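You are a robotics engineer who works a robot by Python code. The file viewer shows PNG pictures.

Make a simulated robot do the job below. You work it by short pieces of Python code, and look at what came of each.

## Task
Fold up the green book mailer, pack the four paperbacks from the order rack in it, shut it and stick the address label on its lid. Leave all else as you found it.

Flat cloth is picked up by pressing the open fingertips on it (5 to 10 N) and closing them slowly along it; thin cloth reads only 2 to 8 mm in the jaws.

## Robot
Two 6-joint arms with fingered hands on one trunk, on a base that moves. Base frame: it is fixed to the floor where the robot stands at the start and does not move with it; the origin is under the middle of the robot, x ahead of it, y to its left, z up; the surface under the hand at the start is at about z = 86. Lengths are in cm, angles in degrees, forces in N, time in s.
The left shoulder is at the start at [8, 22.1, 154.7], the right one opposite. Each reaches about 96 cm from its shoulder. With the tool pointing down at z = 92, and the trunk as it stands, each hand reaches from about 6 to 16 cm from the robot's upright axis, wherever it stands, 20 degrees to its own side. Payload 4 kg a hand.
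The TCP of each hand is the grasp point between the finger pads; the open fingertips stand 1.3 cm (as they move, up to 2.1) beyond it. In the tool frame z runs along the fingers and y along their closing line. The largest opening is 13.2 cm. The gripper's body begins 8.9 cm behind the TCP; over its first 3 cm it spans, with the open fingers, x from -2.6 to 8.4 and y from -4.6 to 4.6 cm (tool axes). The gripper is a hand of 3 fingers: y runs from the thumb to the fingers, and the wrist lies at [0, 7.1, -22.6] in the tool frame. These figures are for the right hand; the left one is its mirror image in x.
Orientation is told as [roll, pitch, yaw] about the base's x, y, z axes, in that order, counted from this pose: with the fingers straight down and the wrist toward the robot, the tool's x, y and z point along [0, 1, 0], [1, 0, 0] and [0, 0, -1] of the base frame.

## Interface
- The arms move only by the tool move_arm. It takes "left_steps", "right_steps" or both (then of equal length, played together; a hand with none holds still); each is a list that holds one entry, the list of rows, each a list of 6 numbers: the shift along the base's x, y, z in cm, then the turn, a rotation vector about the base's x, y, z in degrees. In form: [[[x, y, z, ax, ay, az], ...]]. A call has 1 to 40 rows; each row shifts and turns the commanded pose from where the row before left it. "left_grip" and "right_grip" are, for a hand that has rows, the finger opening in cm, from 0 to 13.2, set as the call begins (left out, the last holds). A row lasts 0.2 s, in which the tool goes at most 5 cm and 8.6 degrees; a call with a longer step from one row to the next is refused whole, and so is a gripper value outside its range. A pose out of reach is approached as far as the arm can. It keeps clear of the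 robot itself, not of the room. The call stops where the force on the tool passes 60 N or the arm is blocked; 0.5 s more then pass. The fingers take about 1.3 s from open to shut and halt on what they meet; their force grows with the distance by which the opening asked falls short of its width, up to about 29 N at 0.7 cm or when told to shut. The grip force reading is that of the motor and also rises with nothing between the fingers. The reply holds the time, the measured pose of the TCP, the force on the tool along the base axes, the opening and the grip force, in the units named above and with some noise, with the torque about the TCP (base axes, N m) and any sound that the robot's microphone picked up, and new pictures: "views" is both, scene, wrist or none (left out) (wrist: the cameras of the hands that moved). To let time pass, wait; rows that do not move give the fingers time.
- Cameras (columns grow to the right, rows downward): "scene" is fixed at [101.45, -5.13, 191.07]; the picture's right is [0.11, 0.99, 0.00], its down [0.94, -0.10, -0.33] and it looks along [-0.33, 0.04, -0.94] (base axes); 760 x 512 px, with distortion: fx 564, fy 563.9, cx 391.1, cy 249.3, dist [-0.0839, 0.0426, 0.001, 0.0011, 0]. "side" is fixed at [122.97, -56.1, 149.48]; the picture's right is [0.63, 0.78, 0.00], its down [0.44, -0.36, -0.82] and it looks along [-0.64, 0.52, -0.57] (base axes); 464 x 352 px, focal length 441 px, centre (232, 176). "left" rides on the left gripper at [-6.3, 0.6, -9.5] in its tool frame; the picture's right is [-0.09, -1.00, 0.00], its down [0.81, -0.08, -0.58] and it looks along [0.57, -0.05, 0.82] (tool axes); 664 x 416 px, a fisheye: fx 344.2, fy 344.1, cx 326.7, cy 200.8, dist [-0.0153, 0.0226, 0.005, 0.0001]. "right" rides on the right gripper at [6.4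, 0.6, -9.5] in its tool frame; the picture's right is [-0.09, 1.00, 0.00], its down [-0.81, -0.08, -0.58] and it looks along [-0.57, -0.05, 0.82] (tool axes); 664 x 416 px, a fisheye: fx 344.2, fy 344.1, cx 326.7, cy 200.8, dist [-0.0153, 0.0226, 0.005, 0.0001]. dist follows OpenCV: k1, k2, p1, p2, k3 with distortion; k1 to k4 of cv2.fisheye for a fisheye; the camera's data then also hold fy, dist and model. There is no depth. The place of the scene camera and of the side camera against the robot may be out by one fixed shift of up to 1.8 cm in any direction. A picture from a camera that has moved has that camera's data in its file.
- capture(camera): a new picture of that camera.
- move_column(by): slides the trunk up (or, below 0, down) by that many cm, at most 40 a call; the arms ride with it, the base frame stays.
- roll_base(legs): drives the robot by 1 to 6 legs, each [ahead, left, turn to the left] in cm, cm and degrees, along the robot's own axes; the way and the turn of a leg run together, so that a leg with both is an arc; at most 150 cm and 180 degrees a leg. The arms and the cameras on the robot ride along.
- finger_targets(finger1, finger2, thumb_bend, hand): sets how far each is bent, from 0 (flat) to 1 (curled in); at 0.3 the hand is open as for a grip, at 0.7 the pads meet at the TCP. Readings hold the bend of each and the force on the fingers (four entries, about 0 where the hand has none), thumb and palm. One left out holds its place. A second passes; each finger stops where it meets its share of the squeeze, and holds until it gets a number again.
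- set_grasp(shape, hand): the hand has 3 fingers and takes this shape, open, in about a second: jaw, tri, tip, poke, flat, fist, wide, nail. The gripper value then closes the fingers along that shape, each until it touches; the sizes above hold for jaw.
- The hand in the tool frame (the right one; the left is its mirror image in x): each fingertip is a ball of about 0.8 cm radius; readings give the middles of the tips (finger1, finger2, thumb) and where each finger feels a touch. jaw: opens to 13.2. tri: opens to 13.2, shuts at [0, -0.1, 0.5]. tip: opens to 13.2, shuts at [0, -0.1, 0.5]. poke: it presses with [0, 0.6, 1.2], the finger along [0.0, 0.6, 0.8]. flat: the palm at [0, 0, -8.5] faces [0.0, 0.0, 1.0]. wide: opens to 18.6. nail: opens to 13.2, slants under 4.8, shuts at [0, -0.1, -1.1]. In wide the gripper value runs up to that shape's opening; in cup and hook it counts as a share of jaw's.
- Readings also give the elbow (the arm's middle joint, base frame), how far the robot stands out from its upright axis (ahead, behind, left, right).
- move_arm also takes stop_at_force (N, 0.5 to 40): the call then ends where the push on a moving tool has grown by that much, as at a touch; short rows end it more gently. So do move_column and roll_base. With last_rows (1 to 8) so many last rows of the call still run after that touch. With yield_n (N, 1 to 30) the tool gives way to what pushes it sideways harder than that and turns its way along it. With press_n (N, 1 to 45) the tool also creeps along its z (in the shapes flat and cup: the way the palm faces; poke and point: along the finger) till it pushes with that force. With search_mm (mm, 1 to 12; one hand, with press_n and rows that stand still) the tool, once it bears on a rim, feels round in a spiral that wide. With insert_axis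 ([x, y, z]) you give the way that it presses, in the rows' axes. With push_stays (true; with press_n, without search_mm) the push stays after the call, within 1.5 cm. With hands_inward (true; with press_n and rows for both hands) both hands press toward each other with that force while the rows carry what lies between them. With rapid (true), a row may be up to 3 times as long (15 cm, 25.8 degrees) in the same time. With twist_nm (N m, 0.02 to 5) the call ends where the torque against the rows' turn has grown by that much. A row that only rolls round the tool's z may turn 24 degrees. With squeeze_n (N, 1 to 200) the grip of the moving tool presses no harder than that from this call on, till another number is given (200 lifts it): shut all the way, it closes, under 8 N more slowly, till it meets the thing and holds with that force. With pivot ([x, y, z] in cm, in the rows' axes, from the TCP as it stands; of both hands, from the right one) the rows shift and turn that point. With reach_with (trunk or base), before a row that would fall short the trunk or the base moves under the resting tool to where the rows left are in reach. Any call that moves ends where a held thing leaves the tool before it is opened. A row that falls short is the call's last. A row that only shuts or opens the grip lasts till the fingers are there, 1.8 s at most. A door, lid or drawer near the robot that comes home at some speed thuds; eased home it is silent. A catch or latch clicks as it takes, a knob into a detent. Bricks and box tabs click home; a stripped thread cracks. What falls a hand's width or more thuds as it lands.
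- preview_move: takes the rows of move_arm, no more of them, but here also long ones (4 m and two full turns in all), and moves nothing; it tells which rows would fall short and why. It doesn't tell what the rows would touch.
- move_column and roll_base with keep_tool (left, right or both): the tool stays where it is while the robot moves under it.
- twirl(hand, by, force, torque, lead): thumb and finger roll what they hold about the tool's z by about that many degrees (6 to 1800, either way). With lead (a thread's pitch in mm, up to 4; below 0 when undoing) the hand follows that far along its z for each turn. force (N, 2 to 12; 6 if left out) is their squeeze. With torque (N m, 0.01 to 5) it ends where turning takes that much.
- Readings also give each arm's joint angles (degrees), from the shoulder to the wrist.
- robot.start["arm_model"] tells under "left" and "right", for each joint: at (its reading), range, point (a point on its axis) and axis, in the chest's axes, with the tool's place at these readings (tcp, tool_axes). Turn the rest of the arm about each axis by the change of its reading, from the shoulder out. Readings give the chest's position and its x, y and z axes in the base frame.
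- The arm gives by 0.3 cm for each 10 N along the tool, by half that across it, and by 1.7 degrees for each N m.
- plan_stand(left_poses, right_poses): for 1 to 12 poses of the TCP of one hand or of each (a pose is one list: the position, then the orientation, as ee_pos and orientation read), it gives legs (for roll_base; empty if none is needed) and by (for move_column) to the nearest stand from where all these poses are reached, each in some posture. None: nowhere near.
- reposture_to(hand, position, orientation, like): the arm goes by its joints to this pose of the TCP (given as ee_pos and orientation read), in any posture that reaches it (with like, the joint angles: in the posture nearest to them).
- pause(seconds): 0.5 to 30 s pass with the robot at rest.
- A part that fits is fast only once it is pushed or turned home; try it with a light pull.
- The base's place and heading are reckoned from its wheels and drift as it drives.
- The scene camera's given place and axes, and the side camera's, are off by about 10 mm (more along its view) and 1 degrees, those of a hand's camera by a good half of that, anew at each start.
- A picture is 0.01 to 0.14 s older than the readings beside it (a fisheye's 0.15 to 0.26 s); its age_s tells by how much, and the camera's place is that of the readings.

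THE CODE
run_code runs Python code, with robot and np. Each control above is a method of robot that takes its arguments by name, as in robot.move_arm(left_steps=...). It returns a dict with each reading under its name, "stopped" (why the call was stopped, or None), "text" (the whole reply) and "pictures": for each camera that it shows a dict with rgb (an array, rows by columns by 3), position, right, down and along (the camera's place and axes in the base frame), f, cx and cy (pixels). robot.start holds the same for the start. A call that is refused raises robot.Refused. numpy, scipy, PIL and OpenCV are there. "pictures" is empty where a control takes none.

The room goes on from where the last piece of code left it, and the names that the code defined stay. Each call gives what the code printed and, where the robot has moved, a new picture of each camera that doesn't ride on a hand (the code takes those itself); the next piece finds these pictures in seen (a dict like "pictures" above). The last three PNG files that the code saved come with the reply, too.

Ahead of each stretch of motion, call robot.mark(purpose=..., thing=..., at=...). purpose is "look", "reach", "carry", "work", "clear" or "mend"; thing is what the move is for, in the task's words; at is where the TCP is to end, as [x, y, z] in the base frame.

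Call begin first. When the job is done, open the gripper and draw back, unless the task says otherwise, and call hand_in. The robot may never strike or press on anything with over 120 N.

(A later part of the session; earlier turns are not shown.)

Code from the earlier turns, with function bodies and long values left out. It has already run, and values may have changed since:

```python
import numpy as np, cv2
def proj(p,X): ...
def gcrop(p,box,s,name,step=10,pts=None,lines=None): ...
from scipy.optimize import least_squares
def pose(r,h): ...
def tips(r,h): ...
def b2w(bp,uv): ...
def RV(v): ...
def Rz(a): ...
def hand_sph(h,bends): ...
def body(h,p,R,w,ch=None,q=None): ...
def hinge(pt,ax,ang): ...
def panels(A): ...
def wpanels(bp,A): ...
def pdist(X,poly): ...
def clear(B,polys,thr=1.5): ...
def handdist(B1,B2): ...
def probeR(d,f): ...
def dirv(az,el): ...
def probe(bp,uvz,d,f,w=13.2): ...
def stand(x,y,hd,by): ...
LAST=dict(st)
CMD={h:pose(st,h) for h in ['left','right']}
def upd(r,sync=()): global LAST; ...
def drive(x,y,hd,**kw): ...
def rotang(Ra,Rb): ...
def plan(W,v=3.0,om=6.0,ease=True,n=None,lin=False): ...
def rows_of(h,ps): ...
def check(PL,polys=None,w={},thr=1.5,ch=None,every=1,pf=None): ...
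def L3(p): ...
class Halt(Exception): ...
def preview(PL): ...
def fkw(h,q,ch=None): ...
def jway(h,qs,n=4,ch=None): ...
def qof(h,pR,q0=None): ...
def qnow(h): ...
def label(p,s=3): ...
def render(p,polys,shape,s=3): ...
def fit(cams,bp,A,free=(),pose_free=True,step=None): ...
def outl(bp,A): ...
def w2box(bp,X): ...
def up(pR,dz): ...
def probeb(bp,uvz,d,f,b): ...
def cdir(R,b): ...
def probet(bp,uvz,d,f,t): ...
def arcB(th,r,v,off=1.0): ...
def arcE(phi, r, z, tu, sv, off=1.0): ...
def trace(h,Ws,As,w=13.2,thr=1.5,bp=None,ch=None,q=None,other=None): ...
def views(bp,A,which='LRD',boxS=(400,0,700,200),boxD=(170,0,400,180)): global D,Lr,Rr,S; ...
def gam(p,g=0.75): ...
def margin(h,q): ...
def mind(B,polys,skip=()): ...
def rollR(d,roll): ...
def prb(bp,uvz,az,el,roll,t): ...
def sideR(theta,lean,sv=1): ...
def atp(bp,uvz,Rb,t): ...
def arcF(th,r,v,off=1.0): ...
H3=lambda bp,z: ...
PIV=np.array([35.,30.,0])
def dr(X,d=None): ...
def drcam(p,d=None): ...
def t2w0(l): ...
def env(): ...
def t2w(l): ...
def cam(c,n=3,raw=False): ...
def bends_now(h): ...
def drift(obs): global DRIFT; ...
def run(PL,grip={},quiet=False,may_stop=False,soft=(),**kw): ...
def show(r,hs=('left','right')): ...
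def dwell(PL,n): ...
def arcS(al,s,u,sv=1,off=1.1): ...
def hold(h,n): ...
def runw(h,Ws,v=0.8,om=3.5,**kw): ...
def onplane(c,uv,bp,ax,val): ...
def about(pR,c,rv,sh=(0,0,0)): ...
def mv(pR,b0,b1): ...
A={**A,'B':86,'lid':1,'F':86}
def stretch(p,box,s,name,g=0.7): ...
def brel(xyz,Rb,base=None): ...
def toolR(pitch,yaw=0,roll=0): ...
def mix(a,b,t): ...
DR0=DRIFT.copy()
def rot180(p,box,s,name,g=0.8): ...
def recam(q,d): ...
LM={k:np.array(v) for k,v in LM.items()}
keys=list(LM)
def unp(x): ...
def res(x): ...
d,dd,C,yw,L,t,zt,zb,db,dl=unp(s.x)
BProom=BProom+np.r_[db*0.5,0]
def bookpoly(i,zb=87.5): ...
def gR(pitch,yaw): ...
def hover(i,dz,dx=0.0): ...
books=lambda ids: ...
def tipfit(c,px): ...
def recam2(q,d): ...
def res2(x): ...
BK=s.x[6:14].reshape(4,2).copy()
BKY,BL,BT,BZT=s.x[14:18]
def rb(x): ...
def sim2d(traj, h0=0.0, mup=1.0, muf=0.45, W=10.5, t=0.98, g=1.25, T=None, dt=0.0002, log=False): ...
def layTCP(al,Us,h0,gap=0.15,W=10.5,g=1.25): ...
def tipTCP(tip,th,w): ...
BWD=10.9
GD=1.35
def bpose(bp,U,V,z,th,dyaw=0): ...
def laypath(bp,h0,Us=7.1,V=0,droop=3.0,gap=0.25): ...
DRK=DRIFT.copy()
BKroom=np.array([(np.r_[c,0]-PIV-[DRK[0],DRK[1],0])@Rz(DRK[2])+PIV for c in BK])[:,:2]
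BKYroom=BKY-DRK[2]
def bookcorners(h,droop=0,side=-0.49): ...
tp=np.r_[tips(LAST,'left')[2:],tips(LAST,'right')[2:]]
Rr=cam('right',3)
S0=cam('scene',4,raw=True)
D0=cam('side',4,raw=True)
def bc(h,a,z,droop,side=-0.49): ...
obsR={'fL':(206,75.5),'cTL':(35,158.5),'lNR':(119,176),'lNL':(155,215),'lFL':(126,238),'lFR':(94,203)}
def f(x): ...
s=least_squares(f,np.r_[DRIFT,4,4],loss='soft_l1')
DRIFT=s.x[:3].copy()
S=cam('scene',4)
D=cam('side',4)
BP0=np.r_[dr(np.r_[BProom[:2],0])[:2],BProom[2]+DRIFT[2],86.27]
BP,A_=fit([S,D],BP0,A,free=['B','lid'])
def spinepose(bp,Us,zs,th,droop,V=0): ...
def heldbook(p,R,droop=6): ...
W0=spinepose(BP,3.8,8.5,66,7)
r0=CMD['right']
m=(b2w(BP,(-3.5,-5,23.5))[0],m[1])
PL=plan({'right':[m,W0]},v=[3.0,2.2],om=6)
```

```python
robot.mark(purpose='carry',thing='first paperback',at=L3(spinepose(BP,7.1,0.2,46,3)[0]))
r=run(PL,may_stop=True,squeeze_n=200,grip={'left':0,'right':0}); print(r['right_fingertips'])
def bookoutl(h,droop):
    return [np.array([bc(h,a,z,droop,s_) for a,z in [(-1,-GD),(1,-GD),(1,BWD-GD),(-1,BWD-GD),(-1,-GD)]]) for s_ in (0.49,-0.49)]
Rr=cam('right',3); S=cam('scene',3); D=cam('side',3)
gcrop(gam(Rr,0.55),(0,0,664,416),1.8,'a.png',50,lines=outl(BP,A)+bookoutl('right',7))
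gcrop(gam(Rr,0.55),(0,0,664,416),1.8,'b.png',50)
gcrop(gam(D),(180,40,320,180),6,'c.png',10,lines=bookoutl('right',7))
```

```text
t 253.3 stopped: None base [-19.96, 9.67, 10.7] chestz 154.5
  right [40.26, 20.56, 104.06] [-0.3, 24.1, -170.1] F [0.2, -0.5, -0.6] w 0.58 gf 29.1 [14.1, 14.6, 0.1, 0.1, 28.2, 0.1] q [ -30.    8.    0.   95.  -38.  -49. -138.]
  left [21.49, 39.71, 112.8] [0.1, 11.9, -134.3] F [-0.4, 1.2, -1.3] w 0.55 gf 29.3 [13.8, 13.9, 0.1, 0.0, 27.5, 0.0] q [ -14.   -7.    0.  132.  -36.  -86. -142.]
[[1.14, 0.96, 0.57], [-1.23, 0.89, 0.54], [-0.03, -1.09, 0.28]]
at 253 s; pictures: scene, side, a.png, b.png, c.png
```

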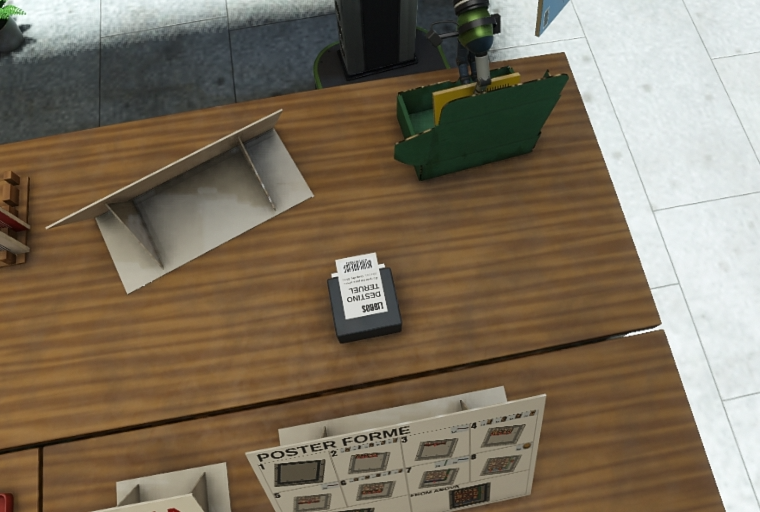

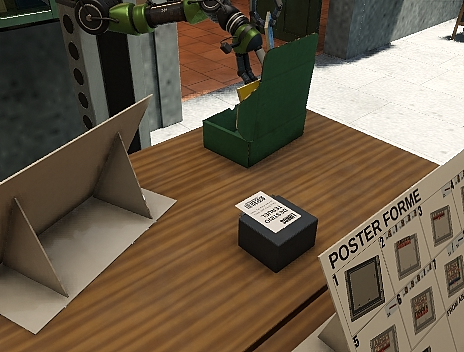

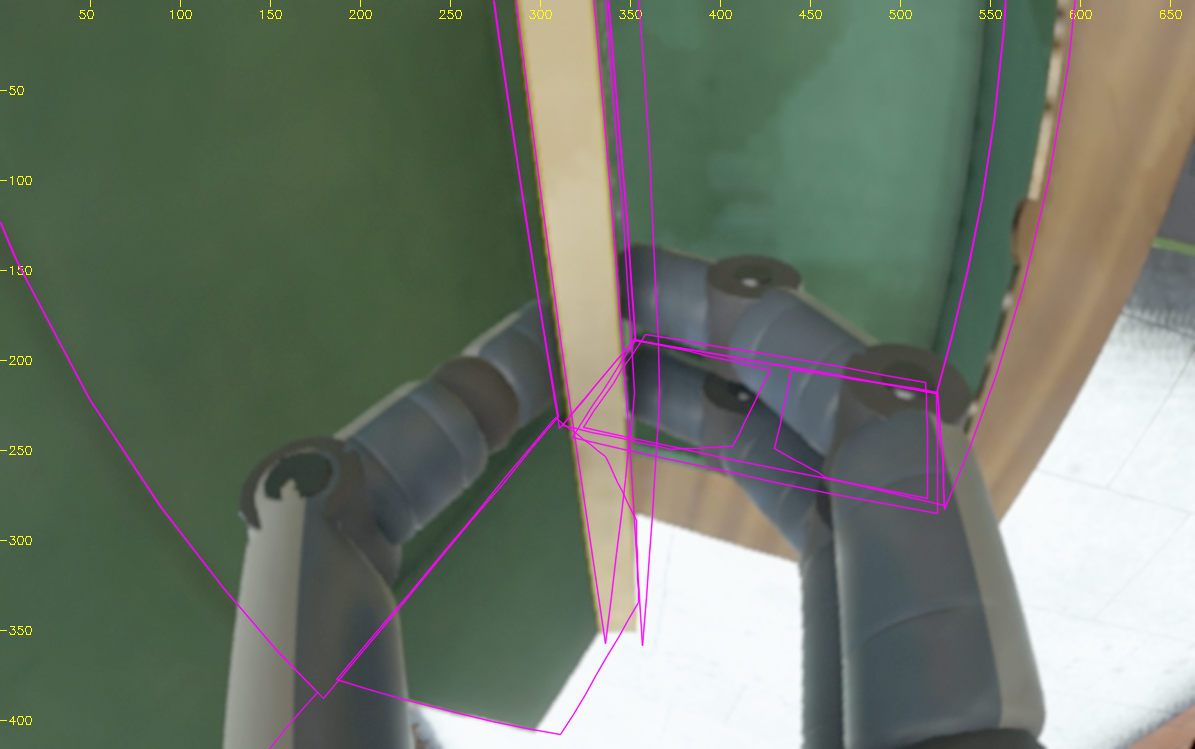

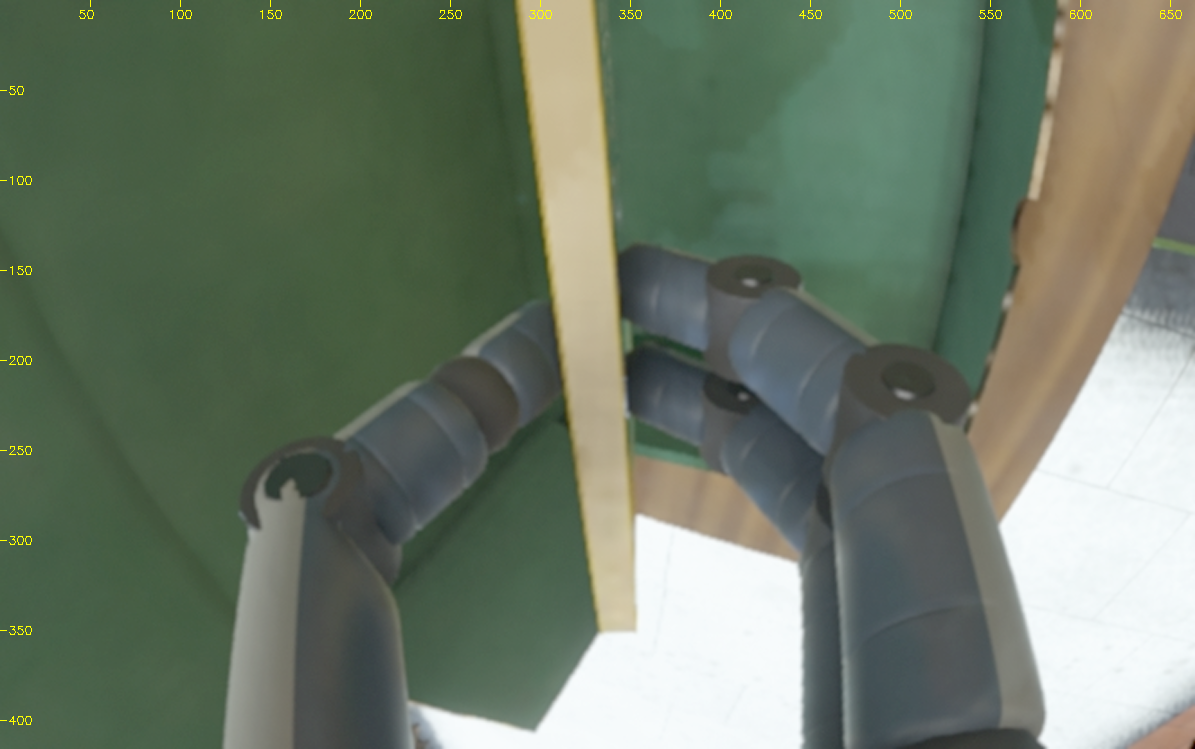

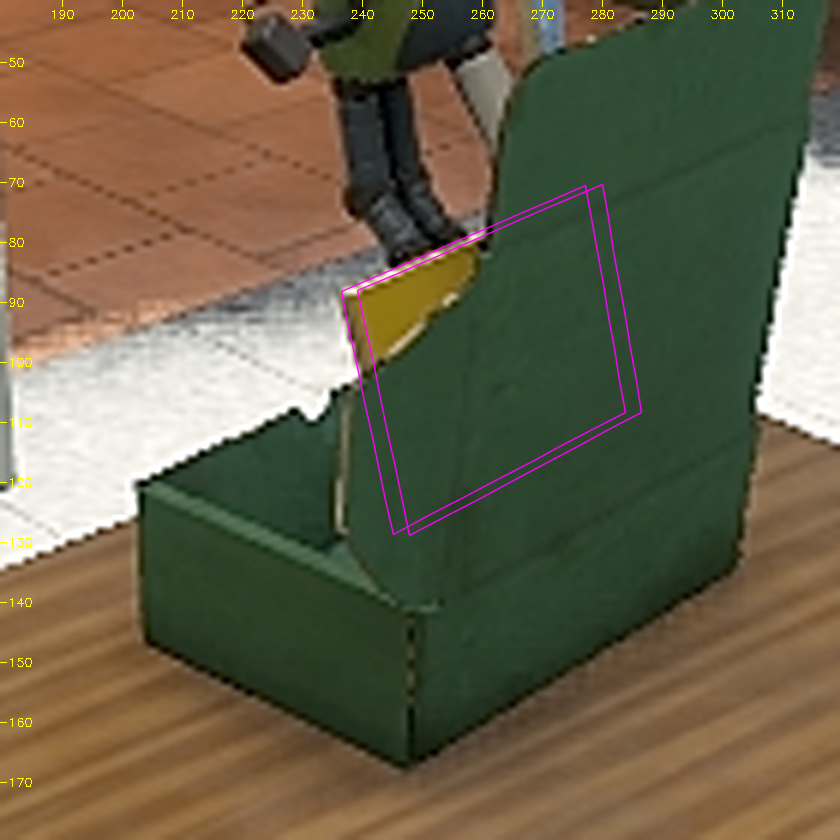

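```python
print(onplane(Rr,[(547,5),(536,110),(522,185)],BP,2,0.0)); print(onplane(Rr,[(587,10),(577,100),(553,190)],BP,2,7.95))
print(onplane(Rr,[(273,20),(290,150)],BP,2,8.0)); print(onplane(Rr,[(355,254),(392,260)],BP,2,8.1)); print(onplane(Rr,[(356,184),(388,192)],BP,2,0))
gcrop(gam(Rr,0.45),(230,0,630,290),3,'a.png',20)
print(w2box(BP,Rr['position']))
```

```text
[[-7.46 -6.05  0.  ]
 [-7.55  1.95  0.  ]
 [-7.67  8.8   0.  ]]
[[-8.1  -6.38  7.95]
 [-8.3  -1.68  7.95]
 [-8.21  4.03  7.95]]
[[ 9.24 -5.21  8.  ]
 [ 9.49  3.98  8.  ]]
[[ 5.   12.75  8.1 ]
 [ 1.9  12.49  8.1 ]]
[[ 7.86 11.64 -0.  ]
 [ 4.58 11.96  0.  ]]
[[-2.77 -6.86 26.32]]
at 253 s; pictures: a.png
```

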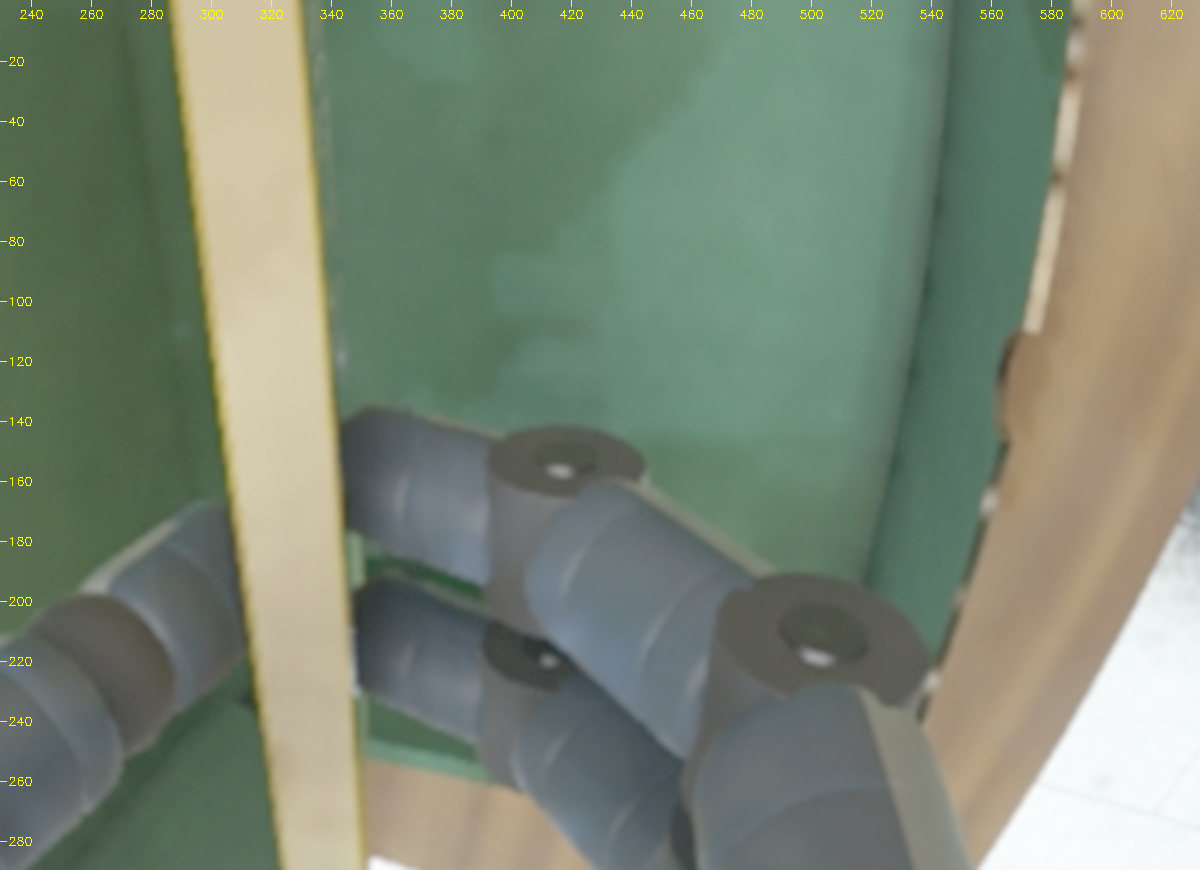

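```python
BP=np.r_[b2w(BP,(0.3,0.1))[0][:2],BP[2]+0.2,BP[3]]; A.update(F=86)
def lay(h,h0,Us=7.1,droop=2.0,V=0.0):
    Win=[spinepose(BP,Us-0.9,h0+3.0,56,droop,V),spinepose(BP,Us,h0+0.2,46,droop,V)]
    Wout=[bpose(BP,u,V,z,th) for (u,z),th in [(tipTCP((Us-11.0,h0+1.6),56,10.5),56),(tipTCP((Us-12.1,h0+1.45),67,10.5),67)]]
    return Win,Wout
Win,Wout=lay('right',0)
PL=plan({'right':Win},v=[1.6,1.1],om=4); check(PL,wpanels(BP,A),w={'left':0.7,'right':0.7},thr=1.0)
r=run(PL,may_stop=True)
assert not r['stopped'] and np.linalg.norm(r['right_contact_force'])<6
PL=plan({'right':Wout},v=[0.9,0.8],om=3.5); PL['right']=[CMD['right']]*5+PL['right']
robot.mark(purpose='clear',thing='first paperback',at=L3(Wout[-1][0]))
r=run(PL,grip={'right':10.5},may_stop=True); print(w2box(BP,tips(r,'right')),r.get('right_touch'))
Rr=cam('right',3); S=cam('scene',3)
gcrop(gam(Rr,0.55),(0,0,664,416),1.8,'a.png',50); gcrop(gam(S,0.6),(380,30,580,190),5,'b.png',20,lines=outl(BP,A))
```

```text
rows 10 min joint margin 35 end q {'right': array([ -34.,    5.,    0.,   70., -101.,  -35.,  -73.])}
  off right [-0.22 -0.1  -0.08] 0.2
t 256.0 stopped: None base [-19.96, 9.67, 10.7] chestz 154.5
  right [40.0, 20.71, 93.8] [-0.2, 44.0, -169.6] F [0.1, 0.0, -0.5] w 0.58 gf 29.0 [13.8, 14.3, 0.1, 0.0, 27.7, 0.1] q [ -34.    4.    0.   72. -100.  -35.  -73.]
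t 260.5 stopped: None base [-19.96, 9.67, 10.7] chestz 154.5
  right [39.3, 20.58, 90.88] [0.0, 22.9, -169.9] F [-0.2, 0.4, -0.4] w 10.59 gf 0.2 [0.1, 0.1, 0.0, 0.0, 0.0, 0.1] q [ -31.    9.    0.   72.  -55.  -35. -115.]
[[-5.16 -1.25  1.7 ]
 [-5.15  1.2   1.76]
 [ 5.85 -0.07  6.61]] None
at 260 s; pictures: scene, side, a.png, b.png
```

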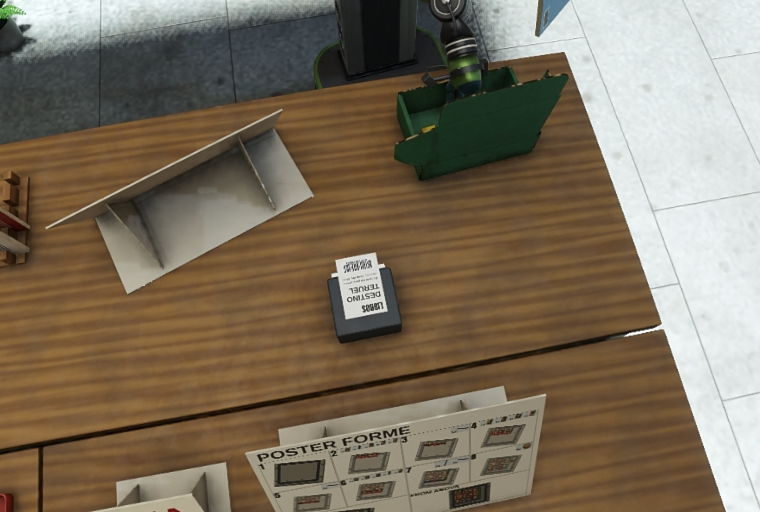

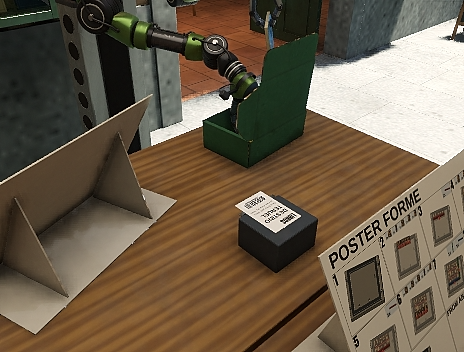

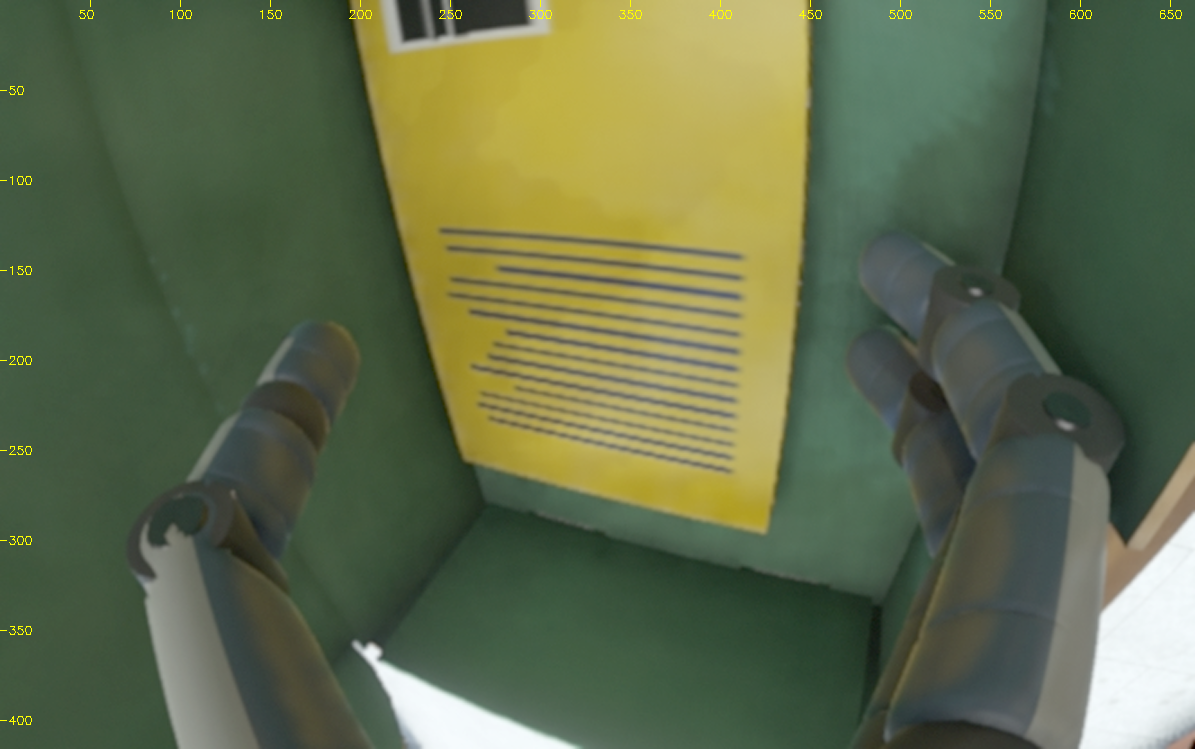

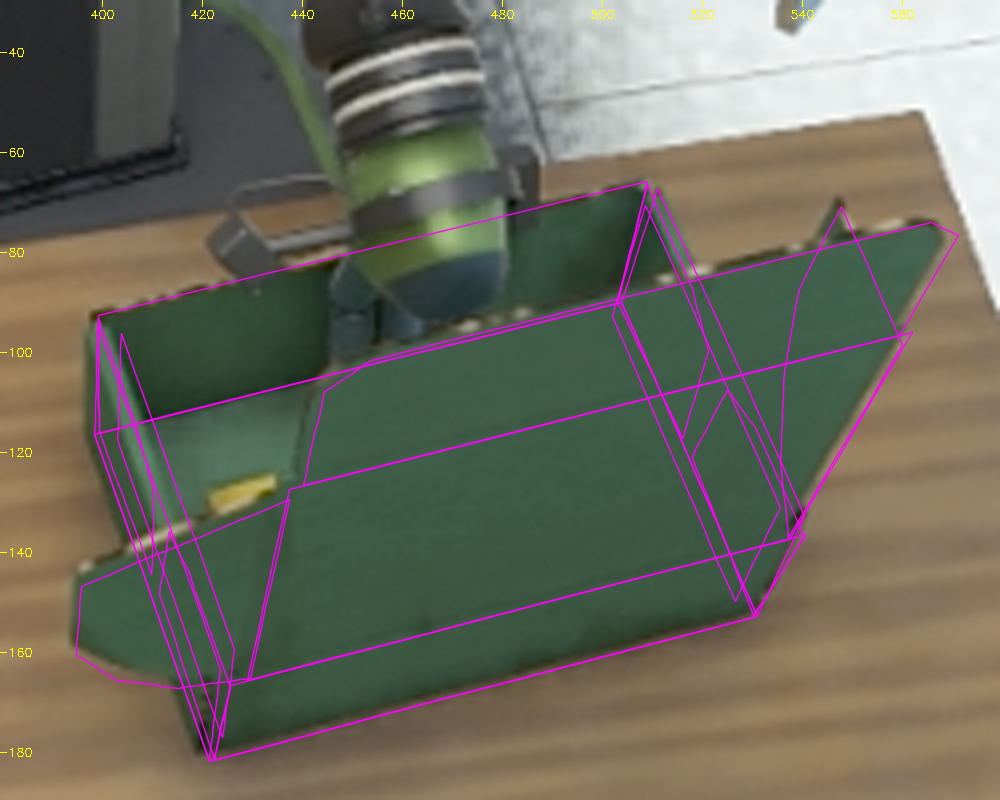

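```python
print(onplane(Rr,[(426,296),(256.5,255.5),(449,5),(197,5)],BP,2,0.98),onplane(Rr,[(269,280),(486,333),(580,5)],BP,2,0))
def exitpath(h0,Us=7.1): return [bpose(BP,u,0,z,th) for (u,z),th in [(tipTCP((Us-12.0,h0+5),69,10.5),69),(tipTCP((Us-12.6,11.8),70,10.5),70)]]
Rw=brel((46,-24,113),gR(12,-35))
Wr=exitpath(0); Wr=Wr+[up(mix(Wr[-1],Rw,0.45),1.5),Rw,Rw]
W0=spinepose(BP,3.8,8.5,66,3)
l0=CMD['left']; m=mix(l0,W0,0.68); m=(b2w(BP,(-3.5,5,23.5))[0],m[1])
PL=plan({'right':Wr,'left':[l0,l0,mix(l0,m,0.25),m,W0]},v=[1.6,2.4,3.0,3.0,2.2],om=6)
check(PL,wpanels(BP,A),w={'left':0.7,'right':10.5},thr=1.2)
for i in range(0,len(PL['right']),2):
    hb=heldbook(*PL['left'][i]); print(i,clear(hb,{**env(),**wpanels(BP,A)},2.5),handdist(body('right',*PL['right'][i],10.5),hb))
```

```text
[[-3.05  8.48  0.98]
 [ 8.02  8.55  0.98]
 [-3.   -6.03  0.98]
 [ 7.81 -6.93  0.98]] [[ 8.51 12.23  0.  ]
 [-7.39 12.28  0.  ]
 [-7.71 -6.54  0.  ]]
0  right ['base:f1d:1.1', 'F:f1p:1.2']
rows 22 min joint margin 14 end q {'right': array([  -9.,   -7.,    0.,  133.,  -34.,  -84., -145.]), 'left': array([ -31.,    9.,    0.,   93.,  -37.,  -48., -139.])}
0 [] neck-book:11.4
2 [] neck-book:11.3
4 [] neck-book:11.0
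6 [] neck-book:11.5
8 [] box-book:13.8
10 [] box-book:16.8
12 [] f2p-book:19.2
14 [] f2m-book:21.4
16 [] f2d-book:21.4
18 [] f2d-book:20.7
20 [] f2d-book:21.0
at 260 s; pictures: none, as the robot has not moved
```

```python
robot.mark(purpose='carry',thing='second paperback',at=L3(spinepose(BP,7.1,1.2,46,3)[0]))
r=run(PL,may_stop=True); print(r['left_fingertips'])
Lr=cam('left',3); D=cam('side',3)
gcrop(gam(Lr,0.55),(0,0,664,416),1.8,'a.png',50,lines=outl(BP,A)+bookoutl('left',3))
gcrop(gam(Lr,0.55),(0,0,664,416),1.8,'b.png',50)
gcrop(gam(D),(180,40,320,180),6,'c.png',10,lines=bookoutl('left',3))
```

```text
off right [-0.13 -0.27 -0.12] 0.4
t 266.0 stopped: None base [-19.96, 9.67, 10.7] chestz 154.53
  right [29.57, -5.64, 112.88] [-0.3, 12.0, 155.4] F [-0.8, -0.3, -0.6] w 10.59 gf 0.0 [0.0, 0.1, 0.1, 0.0, 0.0, 0.0] q [  -9.   -8.    0.  134.  -34.  -84. -145.]
  left [39.92, 20.76, 103.82] [0.3, 24.1, -169.5] F [0.2, 0.1, -1.2] w 0.55 gf 28.4 [13.0, 14.1, 0.1, 0.0, 26.8, 0.1] q [ -31.    8.    0.   95.  -37.  -48. -139.]
[[-1.21, 1.07, 0.4], [1.23, 0.94, 0.5], [0.01, -0.96, 0.47]]
at 266 s; pictures: scene, side, a.png, b.png, c.png
```

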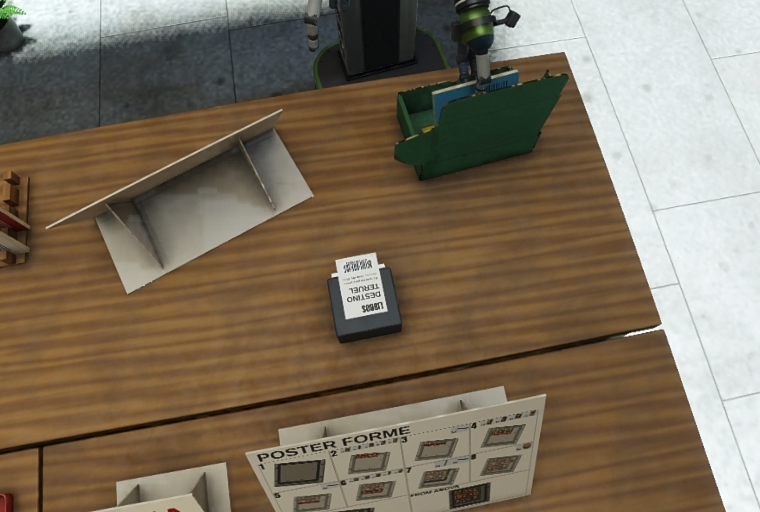

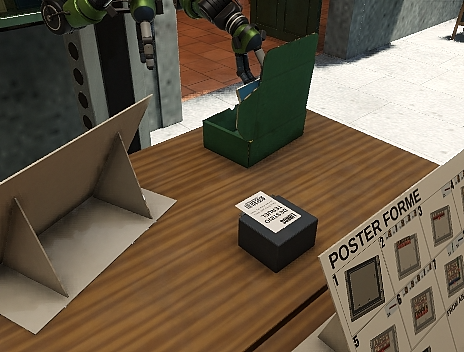

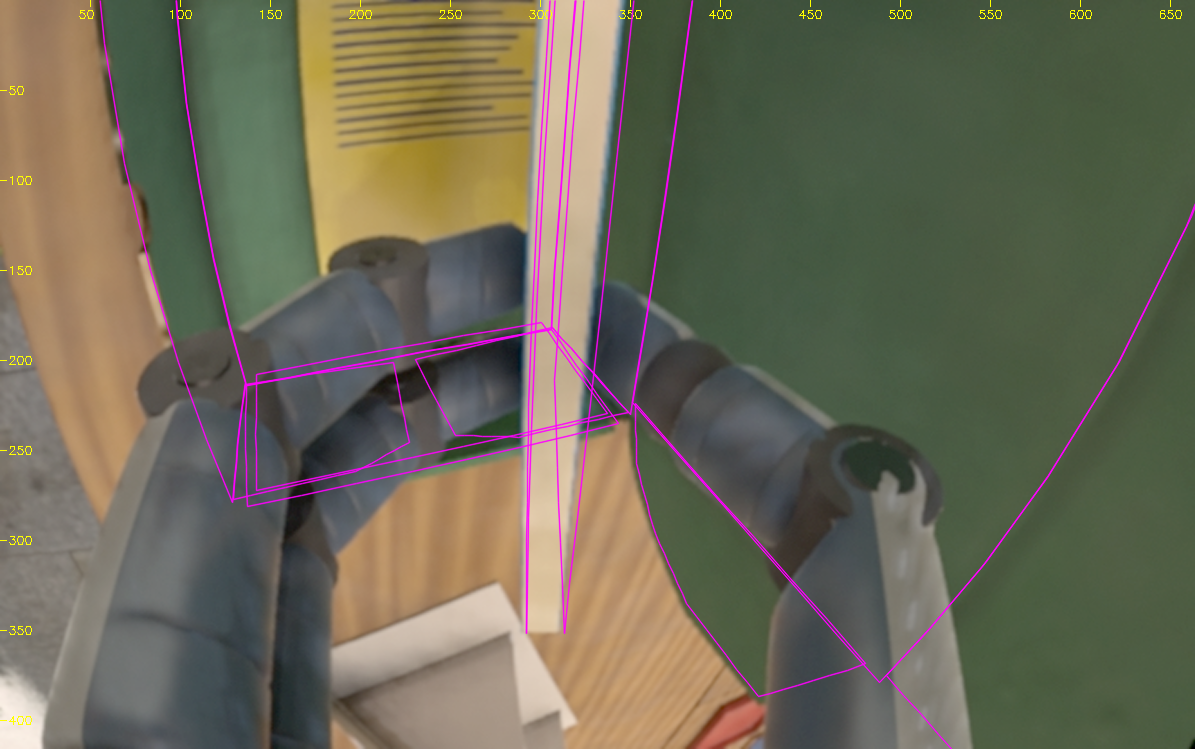

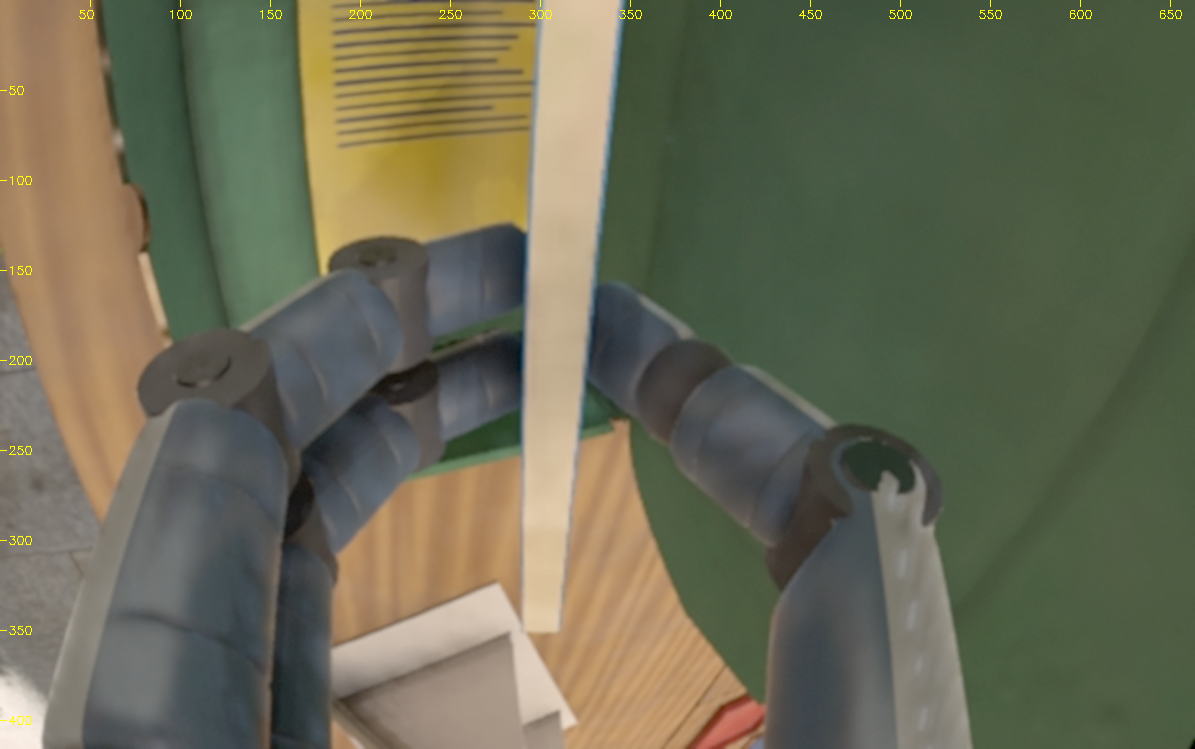

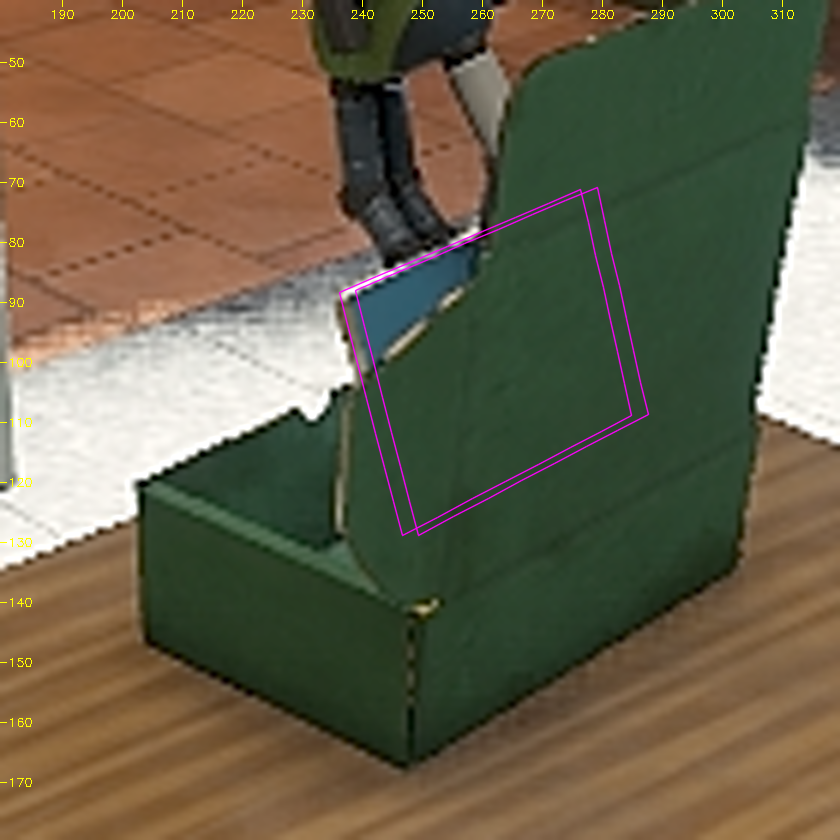

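```python
Win,Wout=lay('left',0.98,Us=7.1,droop=1.5)
PL=plan({'left':Win},v=[1.6,1.1],om=4); PL['right']=[CMD['right']]*len(PL['left'])
r=run(PL,may_stop=True,grip={'right':2.4})
assert not r['stopped'] and np.linalg.norm(r['left_contact_force'])<6
PL=plan({'left':Wout},v=[0.9,0.8],om=3.5); PL['left']=[CMD['left']]*5+PL['left']
robot.mark(purpose='clear',thing='second paperback',at=L3(Wout[-1][0]))
r=run(PL,grip={'left':10.5},may_stop=True); print(w2box(BP,tips(r,'left')),r.get('left_touch'))
Lr=cam('left',3)
gcrop(gam(Lr,0.55),(0,0,664,416),1.8,'a.png',50)
```

```text
off left [-0.1  -0.26 -0.08] 0.5
  off right [-0.13 -0.24 -0.12] 0.4
t 268.5 stopped: None base [-19.96, 9.67, 10.7] chestz 154.53
  left [40.06, 20.53, 94.73] [0.3, 44.4, -169.6] F [-0.7, -0.7, 0.0] w 0.55 gf 29.3 [13.3, 14.1, 0.0, 0.0, 27.3, 0.1] q [-35.   4.   0.  73. -99. -34. -75.]
  right [29.57, -5.61, 112.88] [-0.3, 12.0, 155.4] F [0.1, 0.5, -0.6] w 2.4 gf 0.0 [0.0, 0.0, 0.1, 0.0, 0.0, 0.0] q [  -9.   -8.    0.  134.  -34.  -84. -145.]
  off left [-0.01 -0.16 -0.21] 0.2
t 272.8 stopped: None base [-19.96, 9.67, 10.7] chestz 154.53
  left [39.36, 20.49, 91.72] [0.0, 23.2, -169.5] F [-0.4, 0.2, -0.4] w 10.29 gf 0.0 [0.0, 0.0, 0.1, 0.0, 0.1, 0.1] q [ -32.    9.    0.   74.  -53.  -35. -117.]
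[[-5.31  1.08  2.62]
 [-5.24 -1.36  2.54]
 [ 5.97 -0.2   7.49]] None
at 273 s; pictures: scene, side, a.png
```

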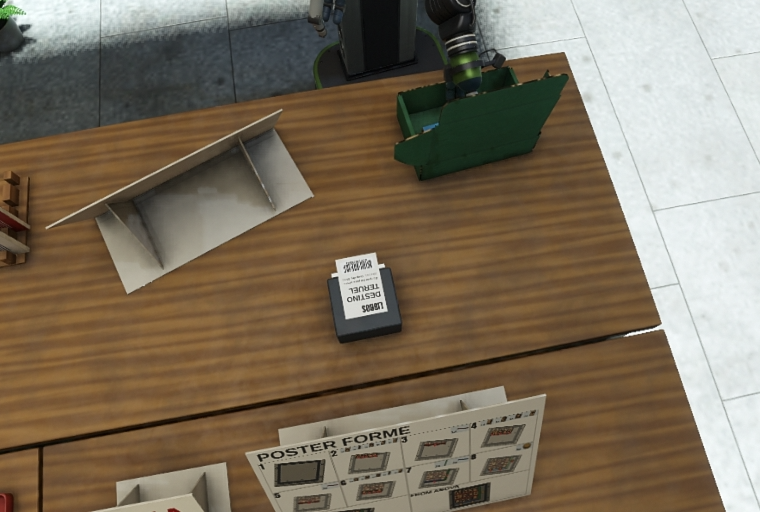

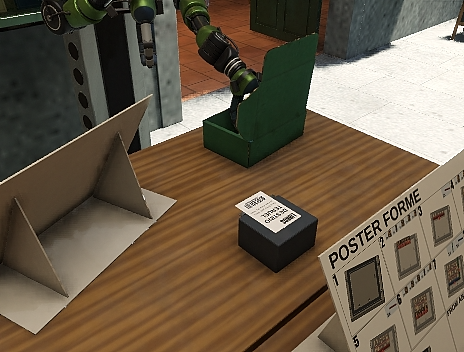

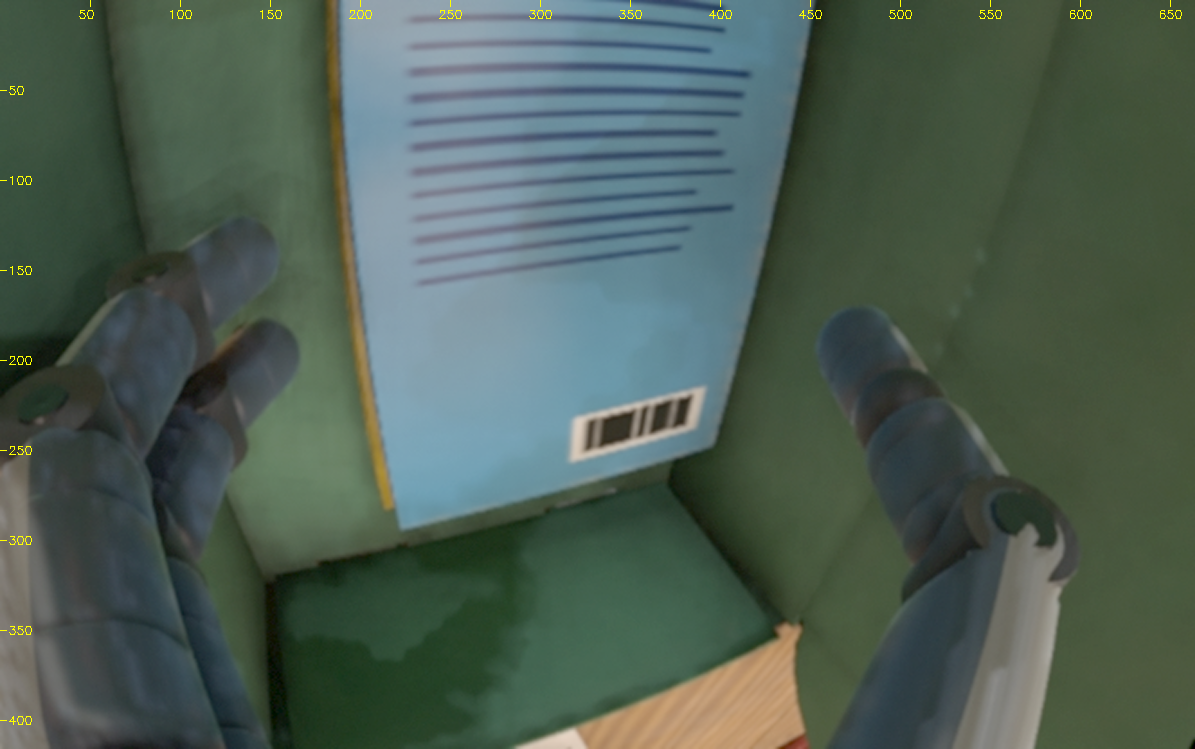

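```python
Lw=brel((46,22,113),gR(12,35))
Wl=exitpath(0.98); Wl=Wl+[up(mix(Wl[-1],Lw,0.45),1.5),Lw]
PL=plan({'left':Wl},v=[1.6,2.4,3.0,3.2],om=6); check(PL,wpanels(BP,A),w={'left':10.5,'right':2.4},thr=1.1)
r=run(PL,may_stop=True)
S=cam('scene',4); D=cam('side',4); b,A_=fit([S,D],BP,A,free=['B','lid'])
BOXBASE=list(LAST['robot x, y, heading']); DRB=DRIFT.copy()
robot.mark(purpose='reach',thing='third paperback',at=[51.5,-80,97])
r=drive(-11.5,-81.5,5.0)
Lr=cam('left',4); Rr=cam('right',4)
BK=np.array([dr(np.r_[c,0])[:2] for c in BKroom]); BKY=BKYroom+DRIFT[2]
ls=[np.r_[v,v[:1]] for v in books([2,3]).values()]
gcrop(gam(Lr,0.8),(0,0,664,416),1.8,'a.png',50,lines=ls); gcrop(gam(Rr,0.8),(0,0,664,416),1.8,'b.png',50,lines=ls)
gcrop(gam(Rr,0.8),(240,180,440,360),6,'c.png',10)
```

```text
rows 16 min joint margin 15 end q {'left': array([ -13.,   -7.,    0.,  132.,  -36.,  -86., -143.])}
t 276.5 stopped: None base [-19.96, 9.67, 10.7] chestz 154.36
  left [21.22, 39.85, 113.05] [0.3, 12.3, -134.2] F [-0.4, 0.7, -0.2] w 10.29 gf 0.1 [0.0, 0.0, 0.0, 0.0, 0.1, 0.0] q [ -13.   -7.    0.  133.  -36.  -86. -142.]
fit [39.09 20.43 10.35 86.27] {'B': 86, 'lid': 0, 'dL': 80, 'eBL': 90, 'F': 86, 'eFL': 90, 'SL': 90, 'IL': 180, 'eFR': 90, 'eBR': 90, 'SR': 90, 'IR': 180}
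t 281.8 stopped: None base [-10.25, -81.85, 6.2] chestz 154.46
  left [32.88, -54.94, 113.01] [0.1, 12.2, -138.7] F [-0.1, 0.2, -0.3] w 10.29 gf 0.1 [0.0, 0.1, 0.1, 0.0, 0.0, 0.0] q [ -14.   -7.    0.  133.  -36.  -86. -142.]
  right [37.67, -100.89, 112.9] [-0.2, 11.9, 150.8] F [0.3, -0.6, -0.3] w 2.4 gf 0.1 [0.0, 0.0, 0.0, 0.0, 0.0, 0.0] q [  -9.   -8.    0.  134.  -34.  -84. -145.]
at 282 s; pictures: scene, side, a.png, b.png, c.png
```

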